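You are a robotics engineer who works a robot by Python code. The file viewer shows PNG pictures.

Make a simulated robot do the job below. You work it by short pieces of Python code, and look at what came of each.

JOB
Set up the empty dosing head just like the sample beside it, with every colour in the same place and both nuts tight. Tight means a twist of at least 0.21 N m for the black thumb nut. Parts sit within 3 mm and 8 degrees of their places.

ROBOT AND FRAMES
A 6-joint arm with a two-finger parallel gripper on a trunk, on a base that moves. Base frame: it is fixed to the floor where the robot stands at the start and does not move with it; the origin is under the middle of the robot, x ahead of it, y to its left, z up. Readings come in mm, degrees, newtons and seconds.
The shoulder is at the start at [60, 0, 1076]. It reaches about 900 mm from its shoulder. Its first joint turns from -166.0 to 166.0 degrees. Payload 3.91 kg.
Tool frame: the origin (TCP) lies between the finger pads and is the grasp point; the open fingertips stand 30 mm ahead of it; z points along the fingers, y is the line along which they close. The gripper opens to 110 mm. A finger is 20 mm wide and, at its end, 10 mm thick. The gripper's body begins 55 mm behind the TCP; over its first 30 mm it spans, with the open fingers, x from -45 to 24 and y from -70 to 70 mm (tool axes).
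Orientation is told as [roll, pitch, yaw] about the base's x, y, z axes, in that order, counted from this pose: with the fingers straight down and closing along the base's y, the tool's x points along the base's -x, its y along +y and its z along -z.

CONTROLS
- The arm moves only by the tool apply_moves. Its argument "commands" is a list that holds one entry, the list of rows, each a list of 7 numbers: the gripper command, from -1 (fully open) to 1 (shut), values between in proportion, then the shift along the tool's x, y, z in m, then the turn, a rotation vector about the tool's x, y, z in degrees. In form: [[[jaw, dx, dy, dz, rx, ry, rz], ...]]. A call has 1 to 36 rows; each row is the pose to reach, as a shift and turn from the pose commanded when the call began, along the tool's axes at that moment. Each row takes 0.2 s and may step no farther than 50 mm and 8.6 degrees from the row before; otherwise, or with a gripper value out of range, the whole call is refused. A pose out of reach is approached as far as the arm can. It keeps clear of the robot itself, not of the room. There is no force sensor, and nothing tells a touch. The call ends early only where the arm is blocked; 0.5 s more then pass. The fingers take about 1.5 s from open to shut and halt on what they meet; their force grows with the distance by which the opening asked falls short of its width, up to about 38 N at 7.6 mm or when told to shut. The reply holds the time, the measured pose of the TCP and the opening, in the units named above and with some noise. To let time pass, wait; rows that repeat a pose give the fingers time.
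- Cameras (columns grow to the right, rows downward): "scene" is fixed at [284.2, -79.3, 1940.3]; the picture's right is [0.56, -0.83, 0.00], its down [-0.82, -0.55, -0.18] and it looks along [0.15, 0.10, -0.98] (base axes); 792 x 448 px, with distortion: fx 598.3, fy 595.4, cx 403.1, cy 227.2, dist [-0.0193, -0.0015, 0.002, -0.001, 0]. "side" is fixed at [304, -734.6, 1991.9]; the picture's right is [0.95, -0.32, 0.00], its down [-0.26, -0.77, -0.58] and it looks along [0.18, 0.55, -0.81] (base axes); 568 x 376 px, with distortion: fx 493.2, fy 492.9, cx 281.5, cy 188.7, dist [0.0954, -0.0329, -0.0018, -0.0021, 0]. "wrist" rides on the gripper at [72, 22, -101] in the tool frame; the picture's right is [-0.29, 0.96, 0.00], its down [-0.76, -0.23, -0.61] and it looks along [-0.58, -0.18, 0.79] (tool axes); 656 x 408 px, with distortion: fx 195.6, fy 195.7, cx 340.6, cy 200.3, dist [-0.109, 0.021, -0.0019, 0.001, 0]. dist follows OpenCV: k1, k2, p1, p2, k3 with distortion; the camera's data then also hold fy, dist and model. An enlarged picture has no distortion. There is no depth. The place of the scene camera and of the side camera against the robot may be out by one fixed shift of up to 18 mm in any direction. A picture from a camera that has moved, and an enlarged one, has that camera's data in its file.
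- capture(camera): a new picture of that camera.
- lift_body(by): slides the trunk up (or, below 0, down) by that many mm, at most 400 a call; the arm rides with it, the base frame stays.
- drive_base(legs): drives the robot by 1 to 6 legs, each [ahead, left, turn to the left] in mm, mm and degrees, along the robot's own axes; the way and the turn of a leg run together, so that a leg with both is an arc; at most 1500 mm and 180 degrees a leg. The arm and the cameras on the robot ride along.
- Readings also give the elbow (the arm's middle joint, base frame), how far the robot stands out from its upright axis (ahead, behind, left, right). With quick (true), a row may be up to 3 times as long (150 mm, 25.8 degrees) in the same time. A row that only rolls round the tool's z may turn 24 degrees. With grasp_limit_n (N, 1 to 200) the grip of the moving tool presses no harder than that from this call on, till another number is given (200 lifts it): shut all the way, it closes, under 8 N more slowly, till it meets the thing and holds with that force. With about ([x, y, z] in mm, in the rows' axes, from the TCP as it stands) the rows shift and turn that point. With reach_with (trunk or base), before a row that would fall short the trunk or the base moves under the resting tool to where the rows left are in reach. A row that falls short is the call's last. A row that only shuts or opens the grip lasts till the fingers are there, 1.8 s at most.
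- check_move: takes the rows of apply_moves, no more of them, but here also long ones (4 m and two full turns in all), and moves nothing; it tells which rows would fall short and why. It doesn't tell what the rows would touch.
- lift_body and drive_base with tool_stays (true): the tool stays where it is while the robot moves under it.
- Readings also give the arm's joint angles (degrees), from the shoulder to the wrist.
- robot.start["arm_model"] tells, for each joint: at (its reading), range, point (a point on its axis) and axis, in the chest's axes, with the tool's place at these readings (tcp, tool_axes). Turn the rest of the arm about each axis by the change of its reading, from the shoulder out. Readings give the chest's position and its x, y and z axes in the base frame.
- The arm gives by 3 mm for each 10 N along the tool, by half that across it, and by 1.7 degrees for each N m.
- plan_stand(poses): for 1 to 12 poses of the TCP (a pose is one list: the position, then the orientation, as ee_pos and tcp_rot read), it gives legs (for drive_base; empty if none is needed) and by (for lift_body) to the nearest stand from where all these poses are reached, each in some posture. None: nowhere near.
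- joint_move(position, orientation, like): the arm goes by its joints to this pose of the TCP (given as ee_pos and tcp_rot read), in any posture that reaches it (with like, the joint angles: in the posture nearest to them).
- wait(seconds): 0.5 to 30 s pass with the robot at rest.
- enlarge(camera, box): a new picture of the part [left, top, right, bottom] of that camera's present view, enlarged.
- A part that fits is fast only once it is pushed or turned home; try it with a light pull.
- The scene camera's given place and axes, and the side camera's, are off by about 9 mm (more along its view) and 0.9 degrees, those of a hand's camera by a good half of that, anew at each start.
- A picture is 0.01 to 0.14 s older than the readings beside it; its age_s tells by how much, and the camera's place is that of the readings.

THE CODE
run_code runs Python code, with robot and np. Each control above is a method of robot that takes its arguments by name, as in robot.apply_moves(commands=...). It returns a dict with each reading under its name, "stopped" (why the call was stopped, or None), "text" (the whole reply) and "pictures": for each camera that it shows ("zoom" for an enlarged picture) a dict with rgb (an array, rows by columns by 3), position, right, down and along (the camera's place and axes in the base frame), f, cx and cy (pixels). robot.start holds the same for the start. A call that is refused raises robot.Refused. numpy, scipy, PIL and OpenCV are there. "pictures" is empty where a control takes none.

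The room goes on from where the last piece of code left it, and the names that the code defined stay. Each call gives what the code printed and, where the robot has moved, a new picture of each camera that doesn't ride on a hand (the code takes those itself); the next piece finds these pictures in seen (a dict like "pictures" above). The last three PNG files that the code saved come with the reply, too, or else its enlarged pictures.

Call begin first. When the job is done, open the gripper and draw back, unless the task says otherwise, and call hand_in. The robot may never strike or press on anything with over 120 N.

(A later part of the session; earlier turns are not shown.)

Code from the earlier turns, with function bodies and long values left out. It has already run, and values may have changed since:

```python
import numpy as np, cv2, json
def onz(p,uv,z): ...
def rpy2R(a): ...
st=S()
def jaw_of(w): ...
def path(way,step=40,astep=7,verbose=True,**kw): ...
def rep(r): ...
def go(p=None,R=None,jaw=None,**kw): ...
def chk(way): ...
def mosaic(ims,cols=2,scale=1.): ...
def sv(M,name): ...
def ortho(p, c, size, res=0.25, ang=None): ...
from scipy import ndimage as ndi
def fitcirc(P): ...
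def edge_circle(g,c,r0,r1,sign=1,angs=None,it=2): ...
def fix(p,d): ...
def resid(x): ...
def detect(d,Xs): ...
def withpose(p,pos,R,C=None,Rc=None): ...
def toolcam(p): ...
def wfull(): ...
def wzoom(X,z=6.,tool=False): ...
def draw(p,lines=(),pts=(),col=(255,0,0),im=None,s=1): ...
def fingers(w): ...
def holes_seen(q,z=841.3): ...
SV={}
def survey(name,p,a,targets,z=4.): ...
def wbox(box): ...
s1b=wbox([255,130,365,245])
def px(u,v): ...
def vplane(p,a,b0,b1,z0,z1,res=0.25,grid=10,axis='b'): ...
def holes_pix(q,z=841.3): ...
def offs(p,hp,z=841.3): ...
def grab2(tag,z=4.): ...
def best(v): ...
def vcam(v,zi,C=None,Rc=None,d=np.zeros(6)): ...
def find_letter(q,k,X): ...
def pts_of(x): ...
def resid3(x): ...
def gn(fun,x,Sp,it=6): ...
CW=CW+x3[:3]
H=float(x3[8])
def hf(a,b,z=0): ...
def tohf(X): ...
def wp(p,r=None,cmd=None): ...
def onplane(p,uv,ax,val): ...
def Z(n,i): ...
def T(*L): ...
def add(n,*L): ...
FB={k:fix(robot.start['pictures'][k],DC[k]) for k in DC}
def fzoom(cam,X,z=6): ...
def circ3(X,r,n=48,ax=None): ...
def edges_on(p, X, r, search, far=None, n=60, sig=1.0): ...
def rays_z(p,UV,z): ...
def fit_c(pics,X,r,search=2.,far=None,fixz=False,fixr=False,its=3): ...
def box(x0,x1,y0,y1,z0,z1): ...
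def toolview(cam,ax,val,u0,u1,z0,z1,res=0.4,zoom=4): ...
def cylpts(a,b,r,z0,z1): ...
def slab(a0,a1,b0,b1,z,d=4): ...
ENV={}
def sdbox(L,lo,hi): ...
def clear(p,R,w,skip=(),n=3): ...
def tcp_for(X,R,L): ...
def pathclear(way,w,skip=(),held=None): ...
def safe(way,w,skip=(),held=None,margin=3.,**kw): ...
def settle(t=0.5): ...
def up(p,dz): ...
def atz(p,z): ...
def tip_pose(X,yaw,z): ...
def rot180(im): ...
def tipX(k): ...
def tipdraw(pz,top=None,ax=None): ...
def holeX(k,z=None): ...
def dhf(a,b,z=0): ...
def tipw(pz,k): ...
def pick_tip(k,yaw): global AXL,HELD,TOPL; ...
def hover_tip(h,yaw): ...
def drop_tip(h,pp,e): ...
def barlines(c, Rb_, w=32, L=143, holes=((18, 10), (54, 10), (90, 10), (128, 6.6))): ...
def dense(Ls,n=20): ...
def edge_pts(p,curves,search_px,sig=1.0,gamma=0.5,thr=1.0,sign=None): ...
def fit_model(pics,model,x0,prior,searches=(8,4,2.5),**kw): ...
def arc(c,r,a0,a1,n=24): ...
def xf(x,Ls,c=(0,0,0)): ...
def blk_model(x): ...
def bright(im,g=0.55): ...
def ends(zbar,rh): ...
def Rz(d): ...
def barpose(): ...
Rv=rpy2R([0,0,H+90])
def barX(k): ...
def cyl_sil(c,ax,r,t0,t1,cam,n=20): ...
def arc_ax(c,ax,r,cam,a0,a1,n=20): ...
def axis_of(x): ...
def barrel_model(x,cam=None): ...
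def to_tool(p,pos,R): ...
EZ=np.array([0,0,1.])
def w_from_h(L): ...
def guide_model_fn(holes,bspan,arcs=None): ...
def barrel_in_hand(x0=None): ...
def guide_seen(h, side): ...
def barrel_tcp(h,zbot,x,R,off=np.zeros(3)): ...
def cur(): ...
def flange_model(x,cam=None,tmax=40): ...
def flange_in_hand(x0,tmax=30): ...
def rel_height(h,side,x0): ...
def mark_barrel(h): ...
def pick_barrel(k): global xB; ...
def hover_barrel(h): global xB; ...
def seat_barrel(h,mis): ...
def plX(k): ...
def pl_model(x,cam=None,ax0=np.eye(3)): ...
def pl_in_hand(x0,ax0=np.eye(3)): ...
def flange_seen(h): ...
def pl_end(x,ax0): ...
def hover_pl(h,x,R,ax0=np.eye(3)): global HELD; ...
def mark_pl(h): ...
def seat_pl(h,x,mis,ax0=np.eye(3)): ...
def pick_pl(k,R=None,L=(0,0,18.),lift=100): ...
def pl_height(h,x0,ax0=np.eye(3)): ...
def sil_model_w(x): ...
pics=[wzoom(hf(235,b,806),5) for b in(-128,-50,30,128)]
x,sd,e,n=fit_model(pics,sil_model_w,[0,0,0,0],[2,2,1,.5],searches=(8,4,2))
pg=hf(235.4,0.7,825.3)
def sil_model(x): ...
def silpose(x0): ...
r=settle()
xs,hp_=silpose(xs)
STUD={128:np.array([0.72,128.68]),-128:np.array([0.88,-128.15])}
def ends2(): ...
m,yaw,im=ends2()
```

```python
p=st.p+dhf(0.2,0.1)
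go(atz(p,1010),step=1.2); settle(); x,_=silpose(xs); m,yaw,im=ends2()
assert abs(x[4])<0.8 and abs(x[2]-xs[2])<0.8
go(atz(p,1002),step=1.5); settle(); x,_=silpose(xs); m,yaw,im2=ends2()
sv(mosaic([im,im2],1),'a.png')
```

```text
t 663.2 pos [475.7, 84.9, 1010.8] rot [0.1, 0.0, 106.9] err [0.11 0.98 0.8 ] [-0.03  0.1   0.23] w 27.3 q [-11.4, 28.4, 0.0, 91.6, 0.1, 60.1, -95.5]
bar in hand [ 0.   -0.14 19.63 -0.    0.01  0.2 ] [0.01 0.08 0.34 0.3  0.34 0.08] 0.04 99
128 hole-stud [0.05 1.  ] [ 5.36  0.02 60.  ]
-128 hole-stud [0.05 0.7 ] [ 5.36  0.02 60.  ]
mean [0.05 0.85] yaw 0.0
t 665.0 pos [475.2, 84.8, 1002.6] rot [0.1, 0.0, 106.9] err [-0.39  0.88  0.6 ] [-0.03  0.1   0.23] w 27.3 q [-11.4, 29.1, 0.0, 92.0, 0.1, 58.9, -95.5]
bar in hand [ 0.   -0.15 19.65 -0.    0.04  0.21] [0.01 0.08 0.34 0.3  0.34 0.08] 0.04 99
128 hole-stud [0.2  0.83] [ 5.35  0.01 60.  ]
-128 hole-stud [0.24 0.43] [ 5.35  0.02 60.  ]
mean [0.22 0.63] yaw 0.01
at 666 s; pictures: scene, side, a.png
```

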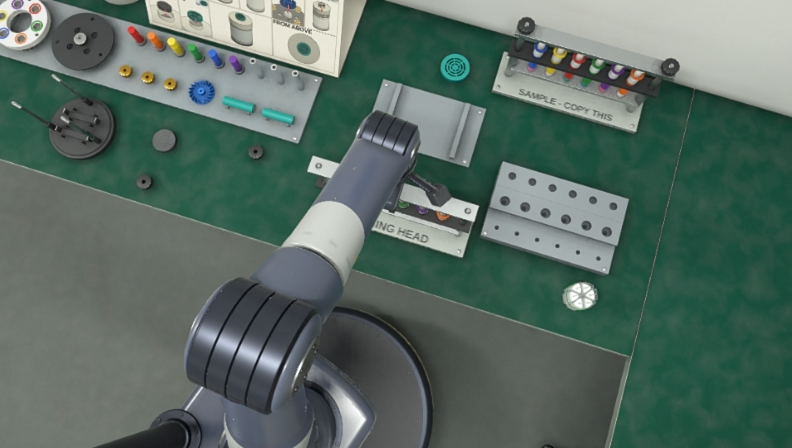

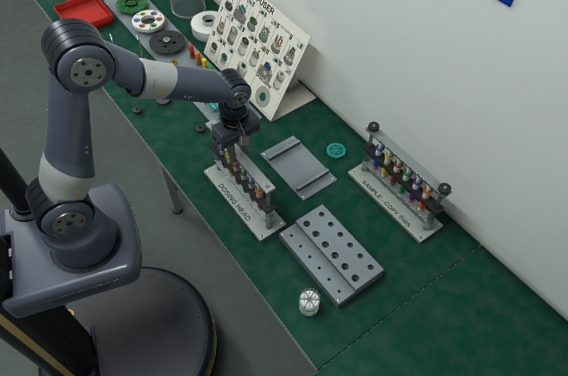

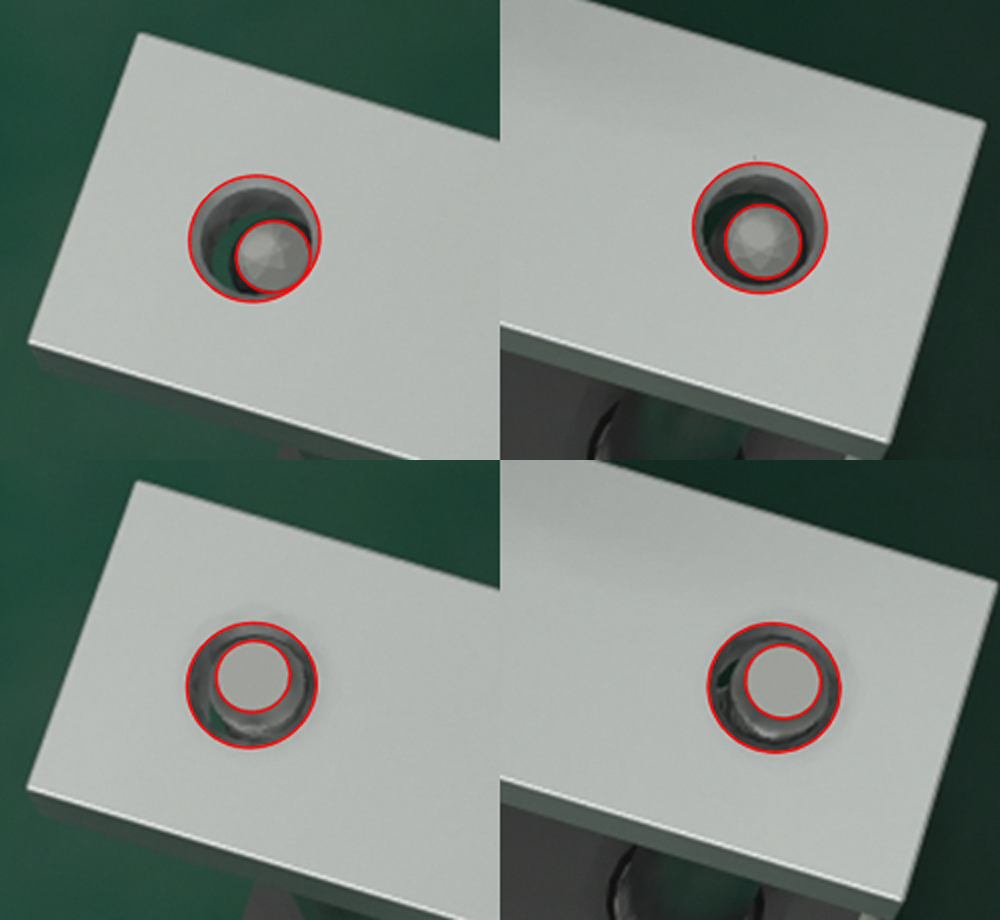

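```python
p=p+dhf(-0.1,-0.4)
go(atz(p,993),step=2); settle(); x,_=silpose(xs)
go(atz(p,989.7),step=1); settle(); x,_=silpose(xs)
go(jaw=jaw_of(42)); settle(); x,_=silpose(xs); print('bar top',cur()[0][2]-x[2])
ENV['top']=slab(-14,14,-143,143,970.5,2)
go(up(st.p,25),step=6); go(atz(st.p,1060))
NA=hf(35.2,305.1,797.5); NB=hf(-88.1,492.9,797.5)
R0n=rpy2R([0,0,H])
path([(atz(hf(10,200),1060),R0n),(atz(NA,1000)+dhf(-20,0),R0n,jaw_of(50)),(atz(NA,900)+dhf(-20,0),R0n)]); settle()
n1=wzoom(NA,6)
sv(mosaic([n1,fzoom('side',hf(0,0,930),3.5),wfull()]),'a.png')
```

```text
t 667.1 pos [474.6, 83.0, 993.5] rot [0.1, 0.0, 106.9] err [-1.01 -0.51  0.5 ] [-0.03  0.1   0.23] w 27.3 q [-11.2, 30.1, 0.0, 92.7, 0.1, 57.3, -95.7]
bar in hand [ 0.   -0.15 19.65 -0.    0.04  0.21] [0.01 0.08 0.34 0.3  0.34 0.08] 0.04 99
t 668.5 pos [473.7, 83.4, 992.0] rot [0.1, 0.0, 106.9] err [-1.91 -0.11  2.3 ] [-0.03  0.1   0.23] w 27.3 q [-11.3, 30.3, 0.0, 92.9, 0.1, 56.9, -95.6]
bar in hand [ 0.   -0.14 19.64 -0.    0.02  0.2 ] [0.01 0.08 0.34 0.3  0.34 0.08] 0.05 99
t 669.6 pos [475.0, 84.6, 991.1] rot [0.2, 0.0, 107.0] err [-0.61  1.09  1.4 ] [-0.06  0.19  0.33] w 41.5 q [-11.4, 30.4, 0.0, 92.7, 0.0, 57.0, -95.5]
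bar in hand [-0.    0.49 20.23 -0.    0.15  0.24] [0.01 0.08 0.35 0.3  0.35 0.08] 0.07 100
bar top 969.9244409748932
t 671.5 pos [474.9, 83.9, 1014.8] rot [0.1, 0.0, 107.0] err [-0.71  0.39  0.1 ] [-0.03  0.1   0.33] w 41.5 q [-11.3, 28.0, 0.0, 91.3, 0.0, 60.8, -95.5]
t 673.0 pos [475.6, 83.2, 1059.7] rot [0.2, 0.0, 107.0] err [-0.01 -0.31 -0.3 ] [-0.06  0.19  0.33] w 41.5 q [-11.2, 24.4, 0.0, 87.6, 0.0, 68.1, -95.6]
t 677.8 pos [402.0, 380.3, 899.8] rot [0.0, 0.0, 16.6] err [-0.55  0.19 -0.2 ] [ 0.    0.   -0.07] w 49.4 q [-48.0, 50.1, 0.0, 77.0, 0.1, 52.8, 31.2]
at 678 s; pictures: scene, side, a.png
```

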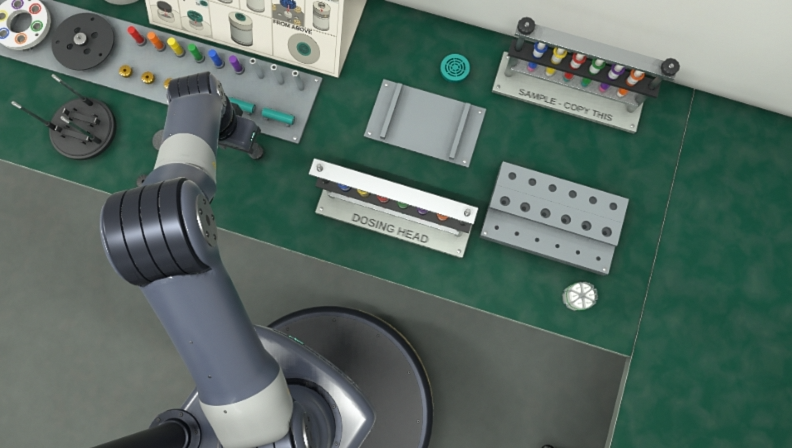

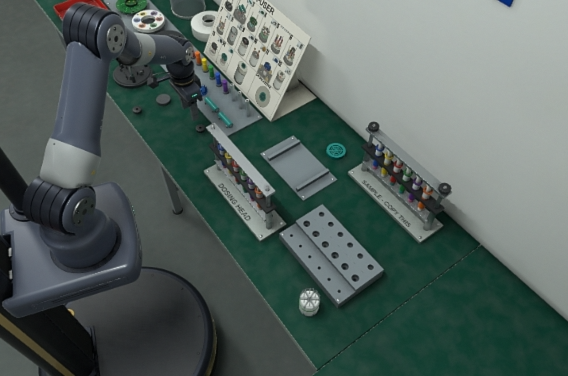

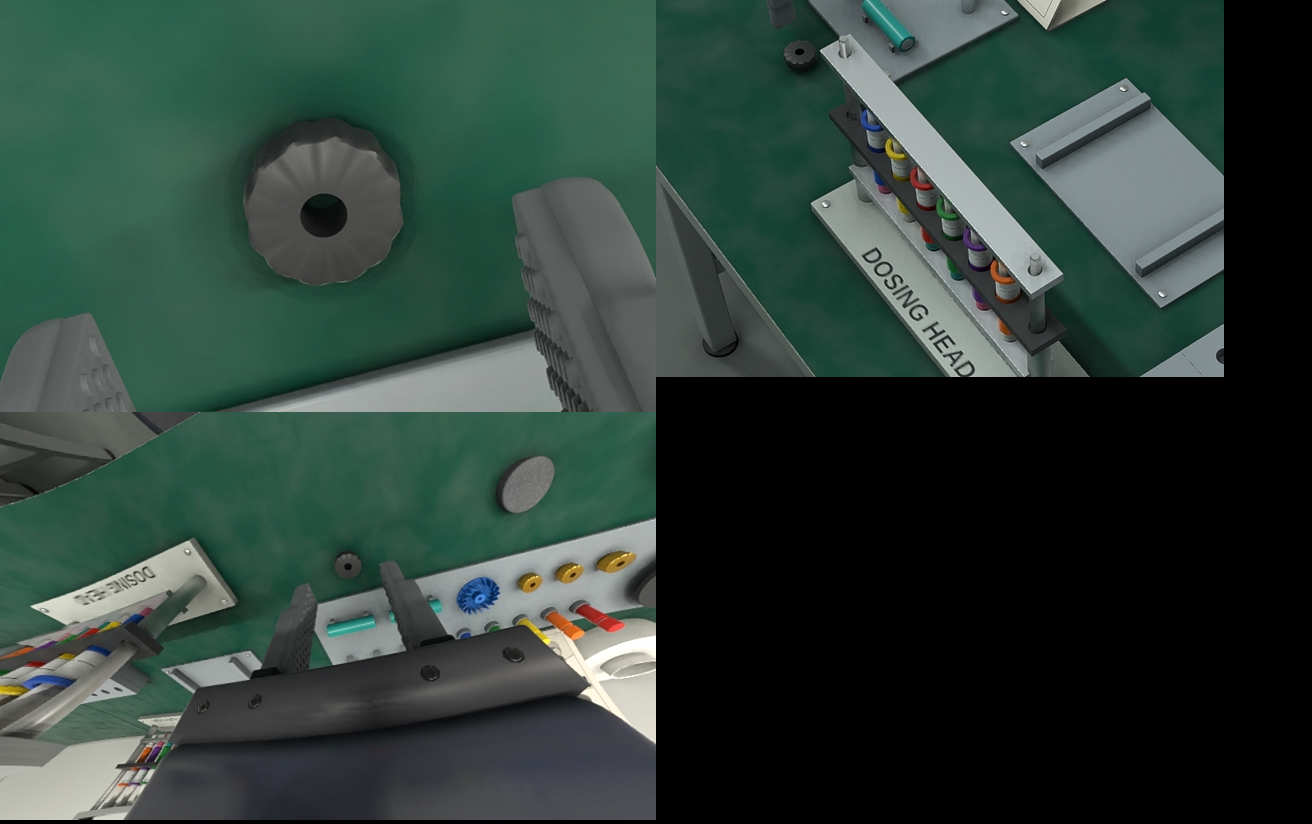

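```python
Rn=rpy2R([0,-30,H]); pn=atz(NA,870)+dhf(-70,0); print(chk([(pn,Rn)]))
go(pn,Rn); settle(); n2=wzoom(NA,6)
def br(p,g=.55): q=dict(p); q['rgb']=bright(p['rgb'],g); return q
o=fit_c([br(n1),br(n2),br(Z('n1',0))],NA,4.2,1.5,its=4); print(tohf(o[0]),o[1:])
NA=o[0]; a,b,z=tohf(NA)
sv(mosaic([draw(br(n1),[circ3(NA,o[1]),circ3(NA,15)],col=(0,255,255)),draw(br(n2),[circ3(NA,o[1]),circ3(NA,15)],col=(0,255,255)),vplane(br(n2),a,b+30,b-30,765,815,0.12,5),ortho(br(n1),NA,(50,50),0.12)[0]]),'a.png')
sv(vplane(br(wp(s1b,SV['s1']['r'],SV['s1']['cmd'][0])),352,-355,-420,950,1000,0.08,2),'b.png')
```

```text
every row is in reach
t 679.9 pos [354.4, 366.2, 870.8] rot [-0.1, -29.9, 16.7] err [-0.25  0.43  0.8 ] [-0.11  0.07 -0.02] w 49.4 q [-59.7, 45.6, 0.0, 103.0, -67.6, 21.5, 105.1]
[ 35.34 304.49 797.83] (np.float64(4.257115303087002), 0.15585274543876526, 164)
at 680 s; pictures: scene, side, a.png, b.png
```

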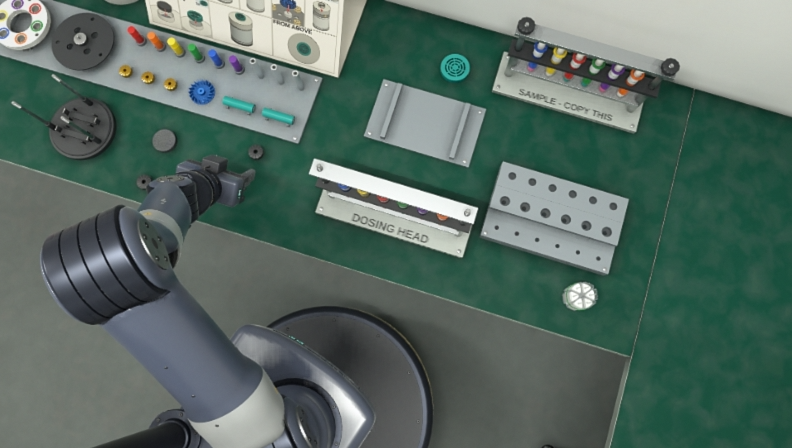

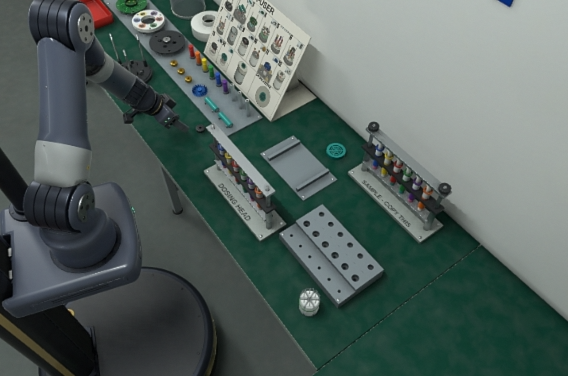

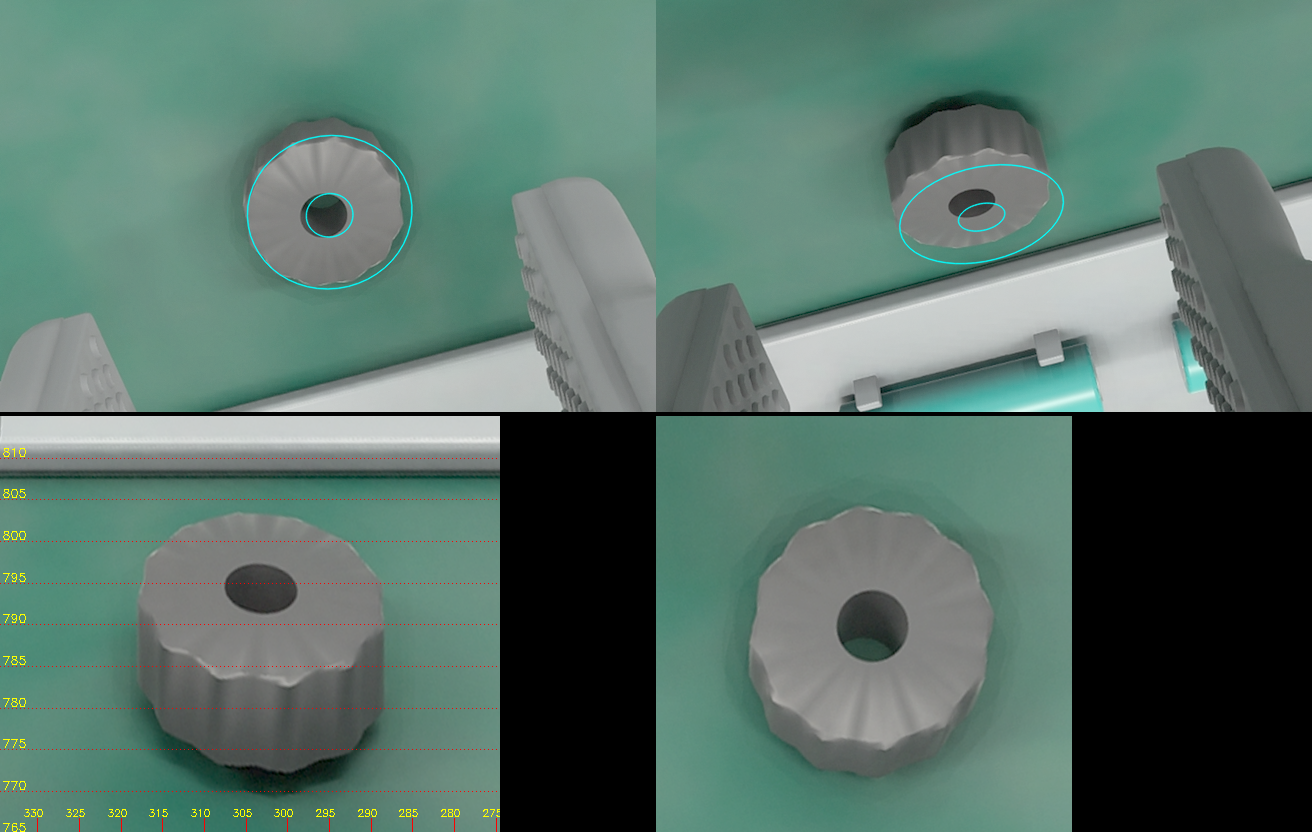

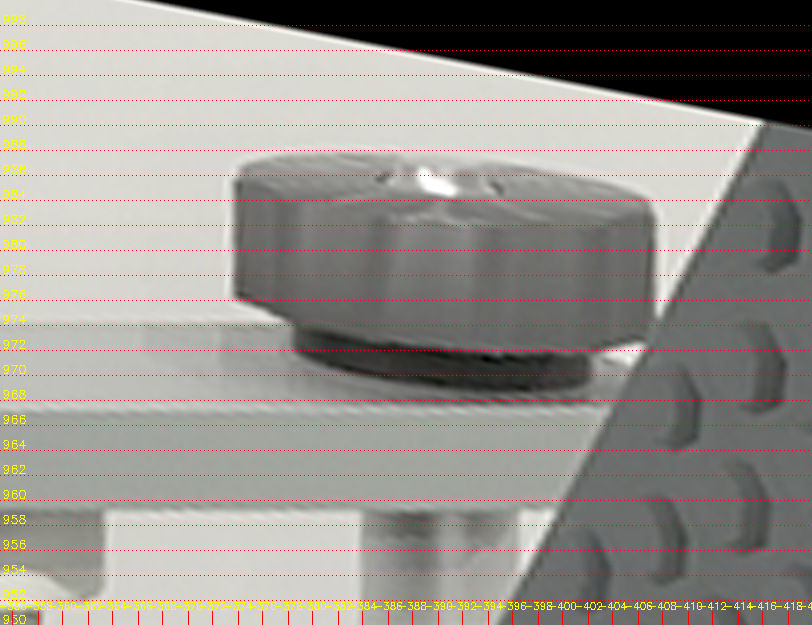

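```python
X,e=T((n1,(324,215)),(n2,(316,203)),(Z('n1',0),(359,206))); print(tohf(X),e)
o=fit_c([br(n1),br(n2)],X,4.25,0.8,its=3); print(tohf(o[0]),o[1:]); NA=o[0]
im,f=ortho(br(n1),NA,(44,44),0.08); 
def lobes(p,X,half=True):
    im,f=ortho(br(p),X,(44,44),0.1); g=im.astype(np.float32); s=g[...,1]-g[...,0]; c=(im.shape[0]-1)/2
    an=np.arange(-75,76,1.); rs=np.arange(120,170,0.25); out=[]
    for a in an:
        v=ndi.map_coordinates(s,[c-rs*np.cos(np.radians(a)),c-rs*np.sin(np.radians(a))],order=1); out.append(rs[np.argmax(ndi.gaussian_filter1d(v,5,order=1))]*0.1)
    return an,np.array(out)
an,rr=lobes(n1,NA); print(rr[::3])
for N in(10,12,14,16):
    A_=np.c_[np.ones_like(an),np.cos(np.radians(an)),np.sin(np.radians(an)),np.cos(np.radians(N*an)),np.sin(np.radians(N*an))]; s=np.linalg.lstsq(A_,rr,rcond=None)[0]; print(N,s,np.degrees(np.arctan2(s[4],s[3]))/N)
sv(im,'a.png')
```

```text
[ 37.15 303.76 793.28] [0.57, 0.59, 1.16]
[ 37.26 303.04 793.06] (np.float64(4.3835403743756025), 0.011523126304868292, 120)
[14.5  14.33 14.23 14.35 14.55 14.68 14.8  14.88 14.78 14.65 14.53 14.33 14.28 14.23 14.48 14.62 14.7  14.85 14.73 14.6  14.45 14.33 14.23 14.18 14.43 14.6
 14.73 14.88 14.8  14.62 14.5  14.4  14.23 14.25 14.48 14.65 14.73 14.93 14.83 14.73 14.6  14.38 14.23 14.33 14.53 14.73 14.85 15.03 14.98 14.83 14.7 ]
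10 [14.69 -0.16  0.1   0.02  0.08] 7.8173629070259665
12 [14.7  -0.18  0.04  0.07  0.31] 6.432417517180661
14 [14.7  -0.17  0.09 -0.    0.04] 6.69804252024759
16 [14.7  -0.17  0.09 -0.01 -0.04] -6.5635285290268905
at 680 s; pictures: a.png
```

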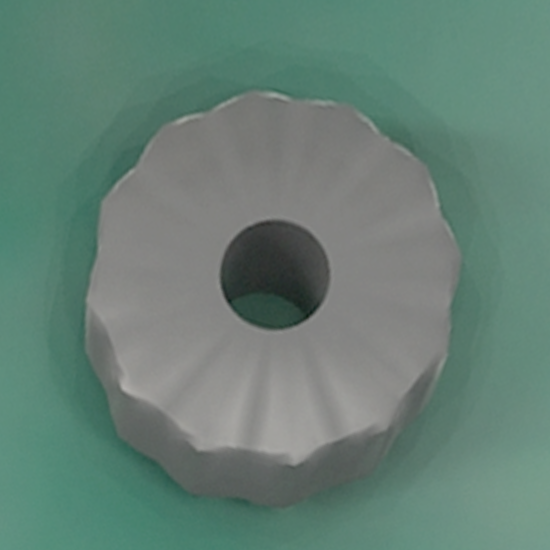

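```python
def nut_seen(X,fixz=True,z=6):
    pz=wzoom(X,z); o=fit_c([br(pz)],X,4.38,1.2,fixz=True,fixr=True); return o,pz
def nut_hover(X,dyaw):
    R=rpy2R([0,0,H+dyaw]); p=up(X,20)
    path([(up(p,70),R,jaw_of(42)),(up(p,18),R,None,15)]); settle(); o,pz=nut_seen(X); print('nut seen',tohf(o[0])-tohf(X),o[1:])
    o2=fit_c([br(pz)],o[0],4.38,0.5,fixz=True); print('radius at this height',o2[1])
    return o,pz,R
NA=atz(NA,793.6)
o,pz,R=nut_hover(NA,-8.6)
o3=fit_c([br(pz),br(n1),br(n2)],o[0],4.38,0.8); print(tohf(o3[0]),o3[1:])
sv(draw(br(pz),[circ3(o[0],4.38),circ3(o[0],15),circ3(up(o[0],-10.5),15)],col=(0,255,255),s=1.5),'a.png')
```

```text
t 682.5 pos [424.4, 384.1, 830.3] rot [0.0, 0.0, 8.1] err [ 0.12 -0.36 -1.3 ] [0.   0.   0.03] w 41.5 q [-46.5, 59.7, 0.0, 72.5, 0.0, 47.8, 38.5]
nut seen [-1.04 -0.23  0.  ] (np.float64(4.3800000334847455), 0.19889392196785494, 58)
radius at this height 4.40190208911956
[ 37.25 303.03 793.07] (np.float64(4.387358033489202), 0.01961105293215626, 178)
at 683 s; pictures: scene, side, a.png
```

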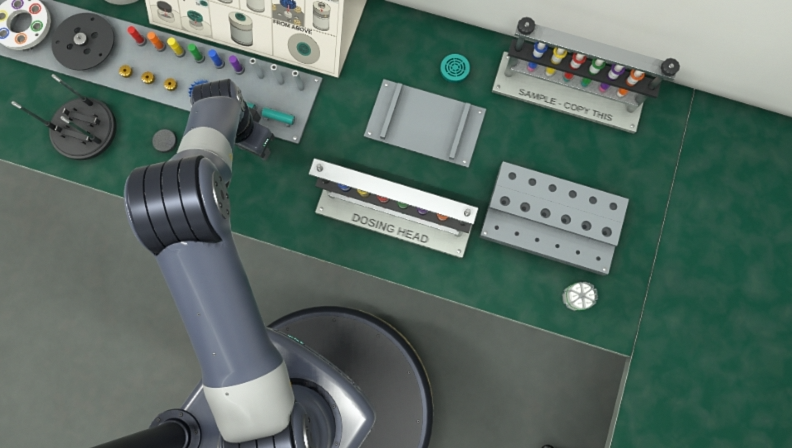

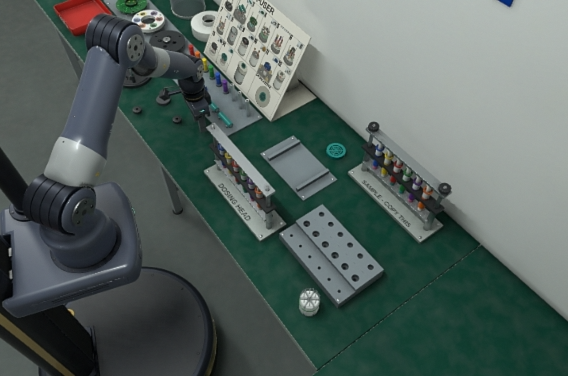

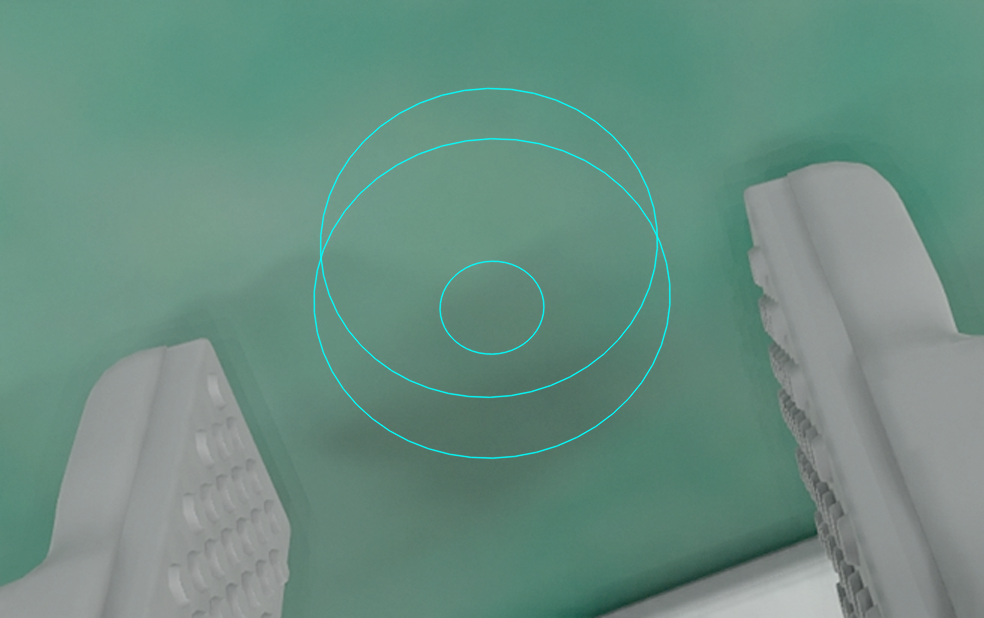

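```python
f0=wfull()
go(up(st.p,130),step=20); settle()
sv(mosaic([f0,wfull(),robot.enlarge(camera='side',box=[110,70,250,163])['pictures']['zoom'],robot.enlarge(camera='scene',box=[100,90,320,215])['pictures']['zoom']]),'a.png')
```

```text
t 684.9 pos [423.9, 384.4, 962.9] rot [0.0, 0.0, 8.1] err [-0.38 -0.06  1.3 ] [0.   0.   0.03] w 41.5 q [-46.5, 46.3, 0.0, 70.9, 0.0, 62.6, 38.5]
at 685 s; pictures: scene, side, a.png
```

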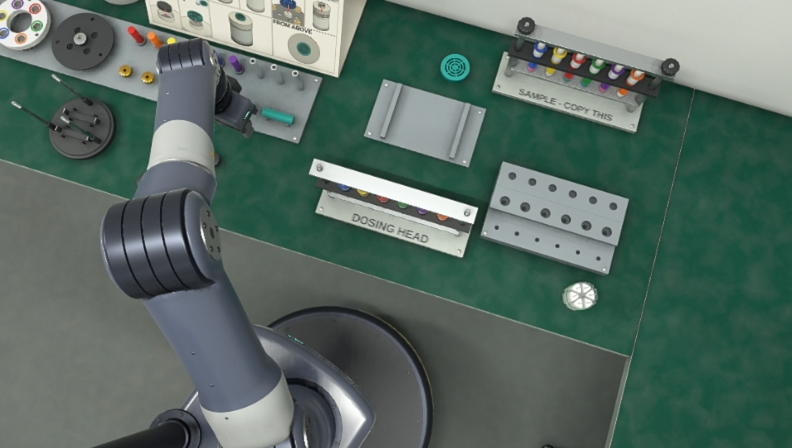

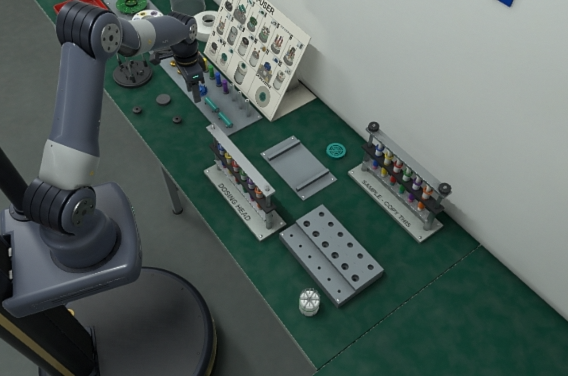

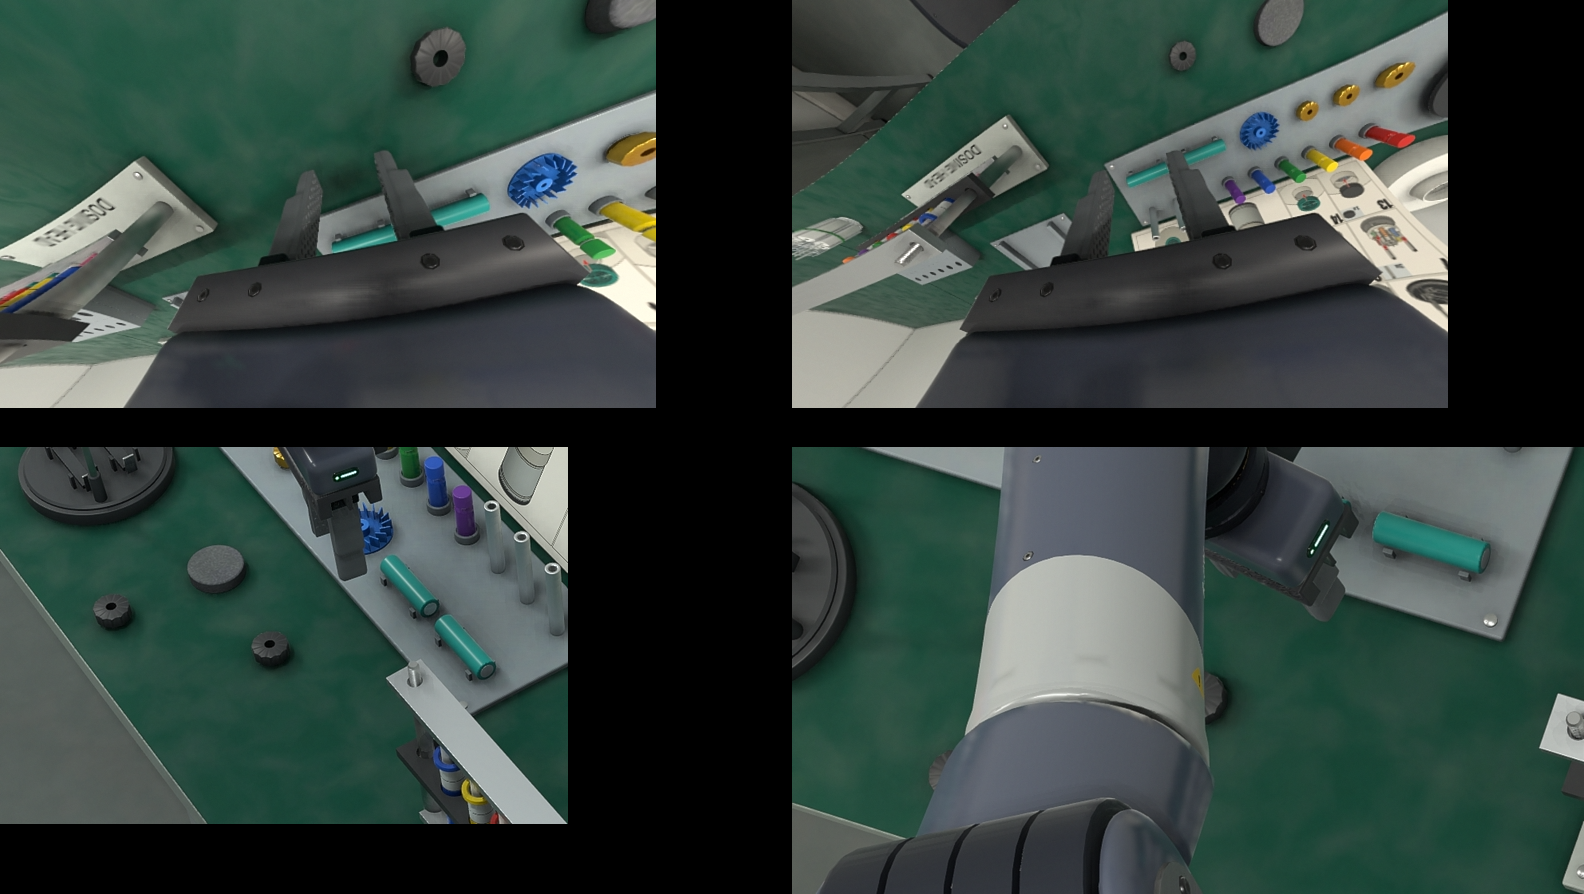

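```python
X=onz(f0,(441,58),793.3); print(tohf(X))
o,pz=nut_seen(X); print(tohf(o[0]),o[1:]); NA=o[0]
def lobe_phase(pz,X):
    an,rr=lobes(pz,X); A_=np.c_[np.ones_like(an),np.cos(np.radians(an)),np.sin(np.radians(an)),np.cos(np.radians(12*an)),np.sin(np.radians(12*an))]
    s=np.linalg.lstsq(A_,rr,rcond=None)[0]; return np.degrees(np.arctan2(s[4],s[3]))/12,s
p=atz(NA,900); go(atz(NA,st.p[2]),rpy2R([0,0,H])); go(p); settle()
o,pz=nut_seen(NA); print(tohf(o[0]),o[1:]); NA=o[0]; ph,s=lobe_phase(pz,NA); print(ph,s)
sv(mosaic([draw(br(pz),[circ3(o[0],4.38),circ3(o[0],15)],col=(0,255,255)),wfull()]),'a.png')
```

```text
[ -4.37 381.46 793.3 ]
[ -4.36 381.47 793.3 ] (np.float64(4.379999311709187), 0.014760455710763676, 60)
t 686.4 pos [360.8, 448.1, 961.7] rot [-0.1, 0.3, 16.9] err [-1.1   0.44  0.1 ] [-0.18  0.26  0.23] w 41.5 q [-55.9, 47.9, 0.0, 68.1, 0.2, 64.0, 39.0]
t 687.3 pos [361.4, 447.4, 899.1] rot [0.0, 0.3, 16.8] err [-0.5  -0.26 -0.9 ] [-0.09  0.29  0.13] w 41.5 q [-55.9, 53.4, 0.0, 70.1, 0.3, 56.6, 38.9]
[ -4.31 381.2  793.3 ] (np.float64(4.379999394651853), 0.011979275765099828, 60)
3.545578909788802 [14.61 -0.18  0.03  0.24  0.22]
at 688 s; pictures: scene, side, a.png
```

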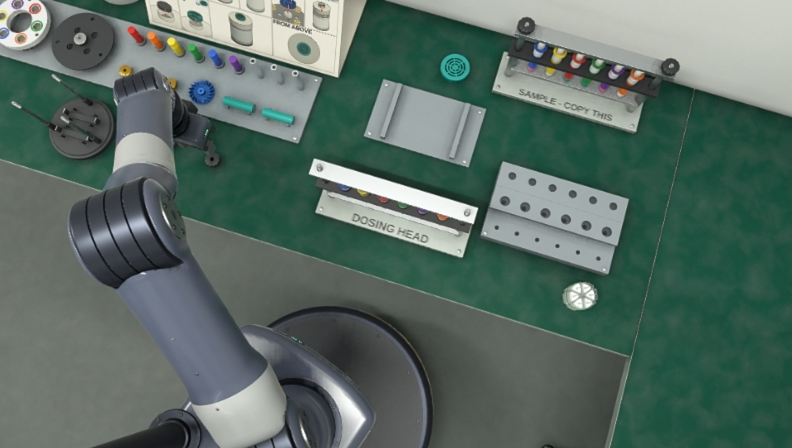

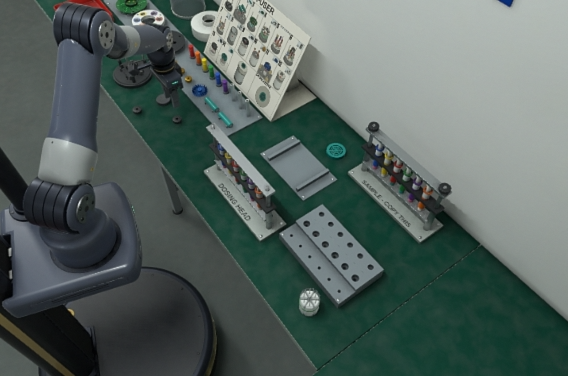

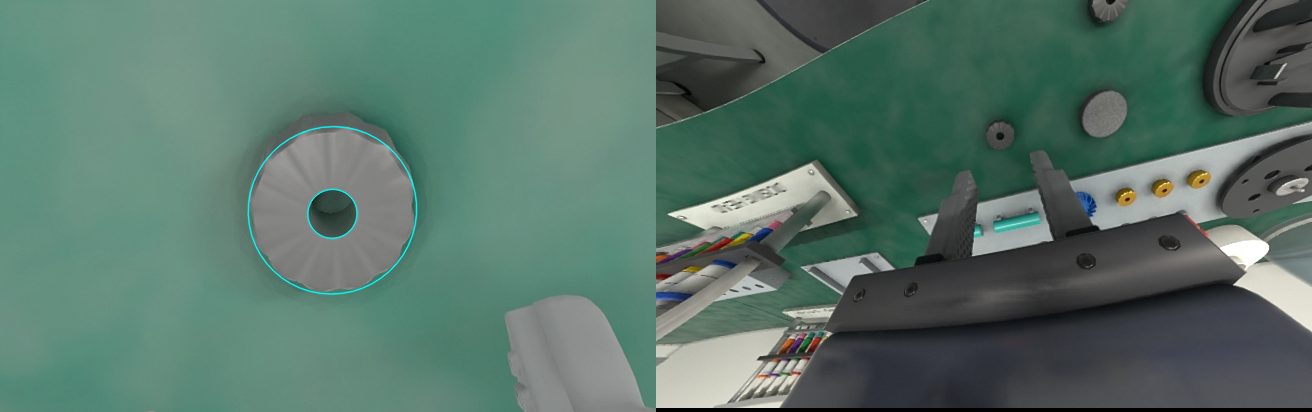

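```python
def nut_tool(x0=(0,0,20.),zprior=2.,searches=(14,6,2)):
    b=br(toolcam(wzoom(np.array(x0,float),6,tool=True)))
    m=lambda x:[arc(x,4.385,0,354,60)]
    x,sd,e,n=fit_model([b],m,x0,[3,3,zprior],searches=searches,gamma=1.,thr=3)
    return x,sd,e,n,draw(b,m(x)+[arc(x,15,0,360,60)],col=(0,255,255))
R=rpy2R([0,0,H+ph-15]); p=up(NA,20)
go(up(p,20),R,step=15); settle(); o,pz=nut_seen(NA); print(tohf(o[0])-tohf(NA),o[1:]); assert o[2]<0.06 and np.linalg.norm(o[0]-NA)<1.5
p=up(0.5*(o[0]+NA),20)
go(p,step=4); settle(); x,sd,e,n,i1=nut_tool(); print('nut in tool',x,sd,e,n)
sv(i1,'a.png')
```

```text
t 689.2 pos [361.7, 446.8, 832.0] rot [-0.1, 0.2, 5.4] err [-0.32 -0.62 -1.3 ] [-0.12  0.19  0.18] w 41.5 q [-56.0, 60.6, 0.0, 70.0, 0.0, 49.5, 50.6]
[ 0.7 -0.5  0. ] (np.float64(4.380001083516147), 0.018753981153991184, 60)
t 691.1 pos [362.0, 446.2, 813.1] rot [-0.1, 0.2, 5.5] err [-0.43 -1.08 -0.2 ] [-0.12  0.19  0.28] w 41.5 q [-55.9, 62.9, 0.0, 69.5, 0.0, 47.6, 50.4]
nut in tool [-0.1   0.36 19.51] [0.36 0.09 0.59] 0.03792091287207771 60
at 692 s; pictures: scene, side, a.png
```

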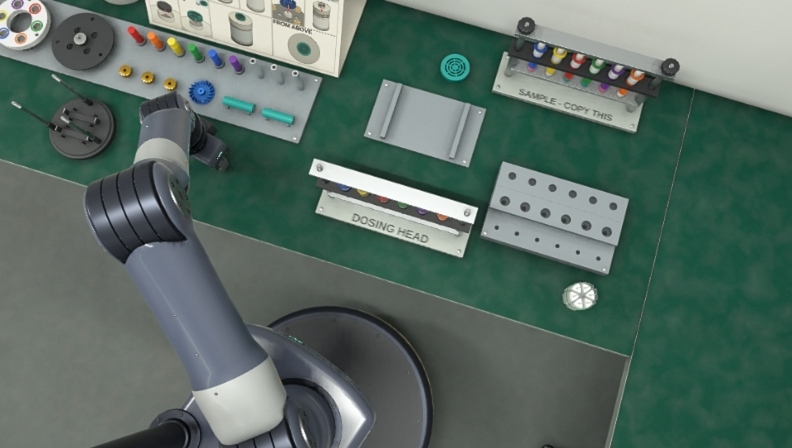

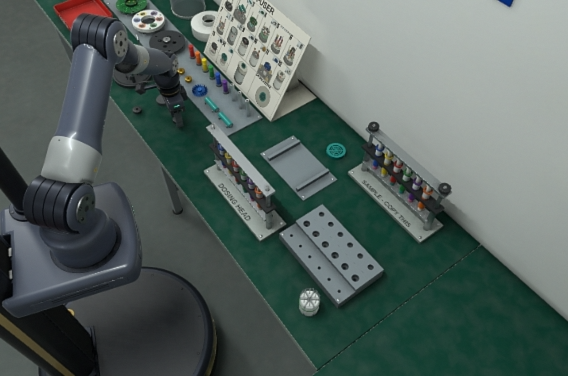

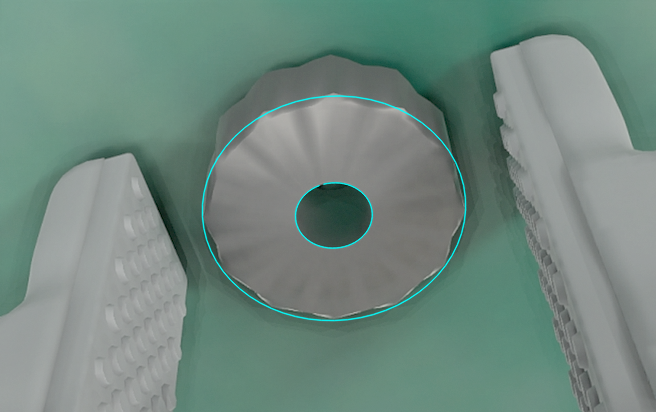

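```python
go(jaw=1,grasp_limit_n=18); r=settle(); print('width',r['gripper_width'])
go(up(st.p,25),step=5); settle(); xN,sd,e,n,i1=nut_tool(); print('nut in tool',xN,e,n); assert e<0.15 and n>50
ZS=986.4
def Ry(y): return rpy2R([0,0,y])
SL=hf(0,128,ZS); SR=hf(0,-128,ZS)
pL=up(SL,82)
path([(atz(st.p,1075),st.R),(atz(pL,1075),Ry(90)),(pL,Ry(186))]); settle()
def stud_seen(S_):
    pz=wzoom(S_,6); o=fit_c([pz],S_,3.05,1.0,fixz=True,fixr=True); o=fit_c([pz],o[0],3.05,0.5,fixz=True,fixr=True,its=1)
    h=fit_c([pz],atz(o[0],970.4),5.36,1.,-1,fixz=True,fixr=True)
    print('stud',tohf(o[0])-tohf(S_),np.round(o[2:],2),'hole-stud',(tohf(h[0])-tohf(o[0]))[:2],np.round(h[2:],2))
    return o[0],h[0],draw(pz,[circ3(o[0],3.05),circ3(h[0],5.36)],col=(255,0,0))
s,hh,i2=stud_seen(SL); xN,sd,e,n,i1=nut_tool(); print('nut in tool',xN,e,n)
tp,tR=cur(); print('nut-stud',(tohf(tp+tR@xN)-tohf(s))[:2])
sv(mosaic([i1,i2]),'a.png')
```

```text
t 693.0 pos [363.6, 446.6, 814.3] rot [-0.2, 0.2, 5.4] err [ 1.17 -0.68  1.  ] [-0.22  0.18  0.18] w 28.1 q [-55.9, 62.9, 0.0, 69.3, -0.1, 48.0, 50.6]
width 28.1
t 695.0 pos [360.5, 447.9, 838.1] rot [-0.1, 0.1, 5.4] err [-1.93  0.62 -0.2 ] [-0.11  0.09  0.18] w 28.1 q [-55.9, 60.1, 0.0, 69.9, 0.0, 50.2, 50.5]
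nut in tool [ 0.48  0.01 19.83] 0.04763657141842309 60
t 702.4 pos [439.0, 205.7, 1069.8] rot [-0.2, 0.0, -173.9] err [ 0.2 -0.4  1.4] [0.2  0.02 0.1 ] w 28.1 q [-28.4, 24.6, 0.0, 85.7, 0.1, 69.5, -157.7]
stud [-0.19  0.22 -0.  ] [ 0.05 60.  ] hole-stud [-0.61  0.01] [ 0.02 33.  ]
nut in tool [ 0.43  0.   19.84] 0.10905173304826143 59
nut-stud [ 0.73 -0.38]
at 703 s; pictures: scene, side, a.png
```

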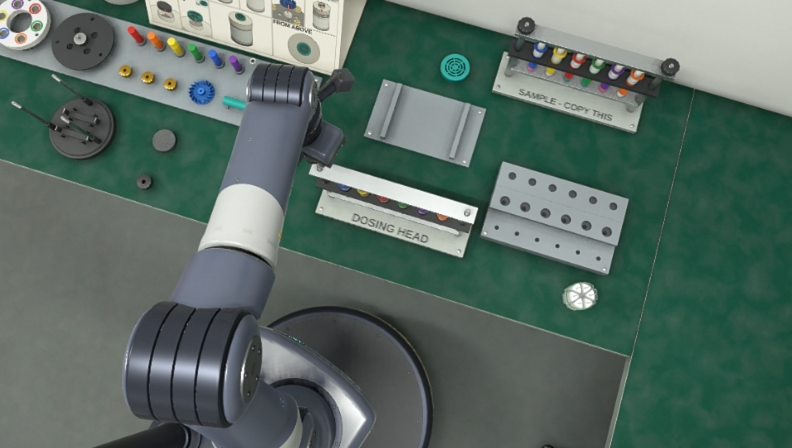

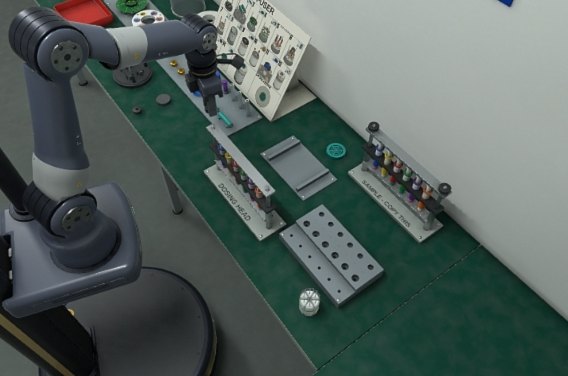

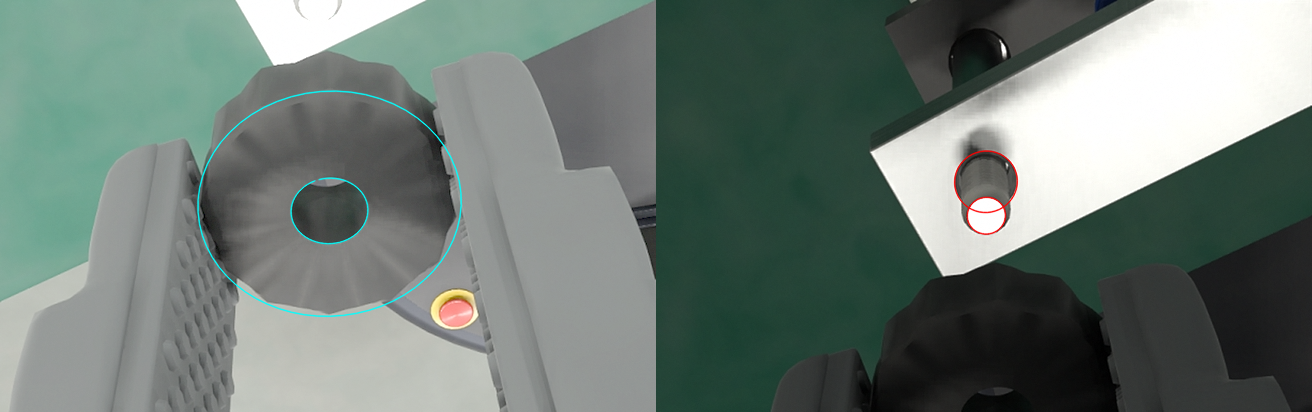

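```python
HS=(tohf(hh)-tohf(s))[:2]
p=st.p-dhf(0.73,-0.38); go(atz(p,ZS+10+33.8),step=8); settle()
def nut_vs_hole(S_,HS,span=45):
    X=atz(S_,970.4)+dhf(*HS); pz=wzoom(X,6)
    m=lambda x:[arc_ax(X+x,-EZ,5.36,pz['position'],-span,span,30)]
    x,sd,e,n=fit_model([pz],m,[0,0,0],[2,2,.01],searches=(10,4,2),gamma=1)
    tp,tR=cur(); mis=(tohf(tp+tR@xN)-tohf(S_+x))[:2]; print('nut-stud',mis,sd,round(e,2),n)
    return mis,draw(pz,m(x),col=(255,0,0))
mis,im=nut_vs_hole(SL,HS)
sv(mosaic([im,fzoom('side',SL,8)]),'a.png')
```

```text
t 704.3 pos [437.9, 205.7, 1031.4] rot [-0.1, 0.1, -174.1] err [-0.09 -0.55  1.2 ] [ 0.11 -0.09 -0.1 ] w 28.1 q [-28.4, 27.4, 0.0, 88.9, 0.1, 63.5, -157.5]
nut-stud [ 0.82 -0.44] [0.06 0.14 0.01] 0.49 30
at 705 s; pictures: scene, side, a.png
```

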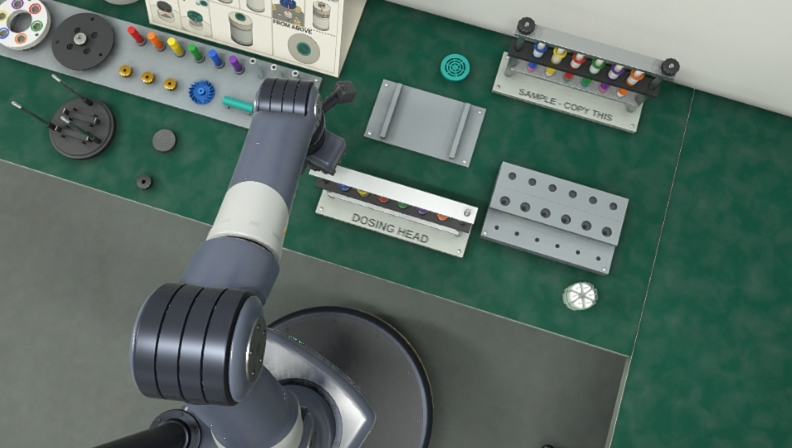

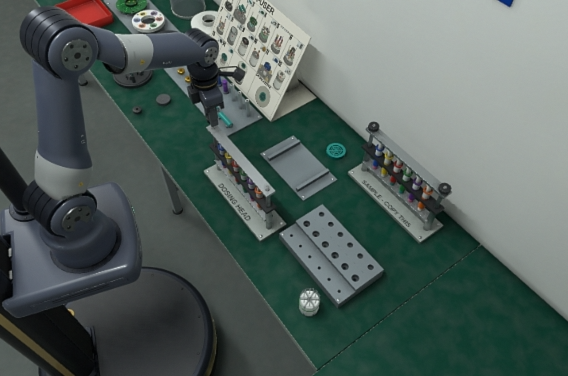

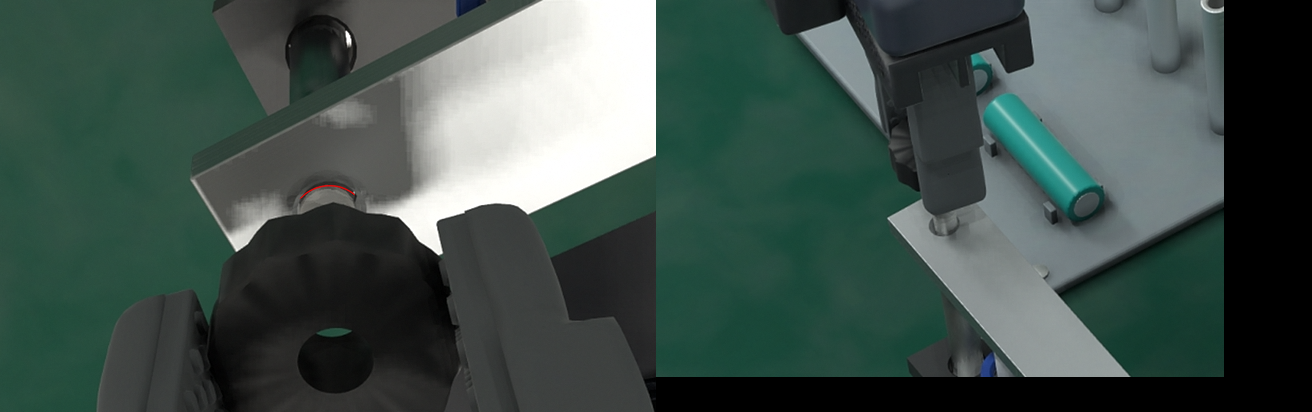

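```python
ZTOP=970.4
def top_model(side,cam):
    c=tohf(cam)
    def m(x):
        Ls=[]
        for s in(1,-1):
            near=(c[0]*s>14)
            Ls.append(np.linspace([14*s,side*141,-8 if near else 0],[14*s,side*60,-8 if near else 0],60))
        near=(c[1]*side>143)
        Ls.append(np.linspace([-13,side*143,-8 if near else 0],[13,side*143,-8 if near else 0],40))
        return [w_from_h(L+x[:3]+[0,0,ZTOP]) for L in Ls]
    return m
def occl_filter(m,pz,w):
    # keep only model points whose sight line misses the nut and fingers
    tp,tR=pz['tp'],pz['tR']; keep=[]
    for L in m(np.zeros(3)):
        Lt=(L-tp)@tR; ok=np.ones(len(L),bool)
        for t in np.linspace(0.02,1,120):
            Q=Lt+(CW-Lt)*t
            ok&=~((np.hypot(Q[:,0],Q[:,1])<17)&(Q[:,2]>17)&(Q[:,2]<35))
            ok&=~((np.abs(Q[:,0])<15)&(np.abs(Q[:,1])>w/2-2)&(np.abs(Q[:,1])<w/2+18)&(Q[:,2]<32))
            ok&=~((Q[:,0]<26)&(np.abs(Q[:,1])<60)&(Q[:,2]<-53))
        keep.append(ok)
    return lambda x:[L[k] for L,k in zip(m(x),keep) if k.sum()>3]
def bar_seen(side,zp=.3):
    pz=wzoom(hf(0,side*120,ZTOP),4); m=occl_filter(top_model(side,pz['position']),pz,st.last['gripper_width'])
    x,sd,e,n=fit_model([pz],m,[0,0,0],[2,2,zp],searches=(8,4,2)); print('bar seen',x,sd,round(e,2),n)
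    return x,draw(pz,m(x),col=(255,0,0))
x,im=bar_seen(1); tp,tR=cur(); print('nut-stud',tohf(tp+tR@xN)[:2]-(np.array([0,128])+x[:2]-HS))
sv(im,'a.png')
```

```text
bar seen [-0.81  0.04 -0.1 ] [0.1  0.13 0.29] 0.18 97
nut-stud [-0.18  0.16]
at 705 s; pictures: a.png
```

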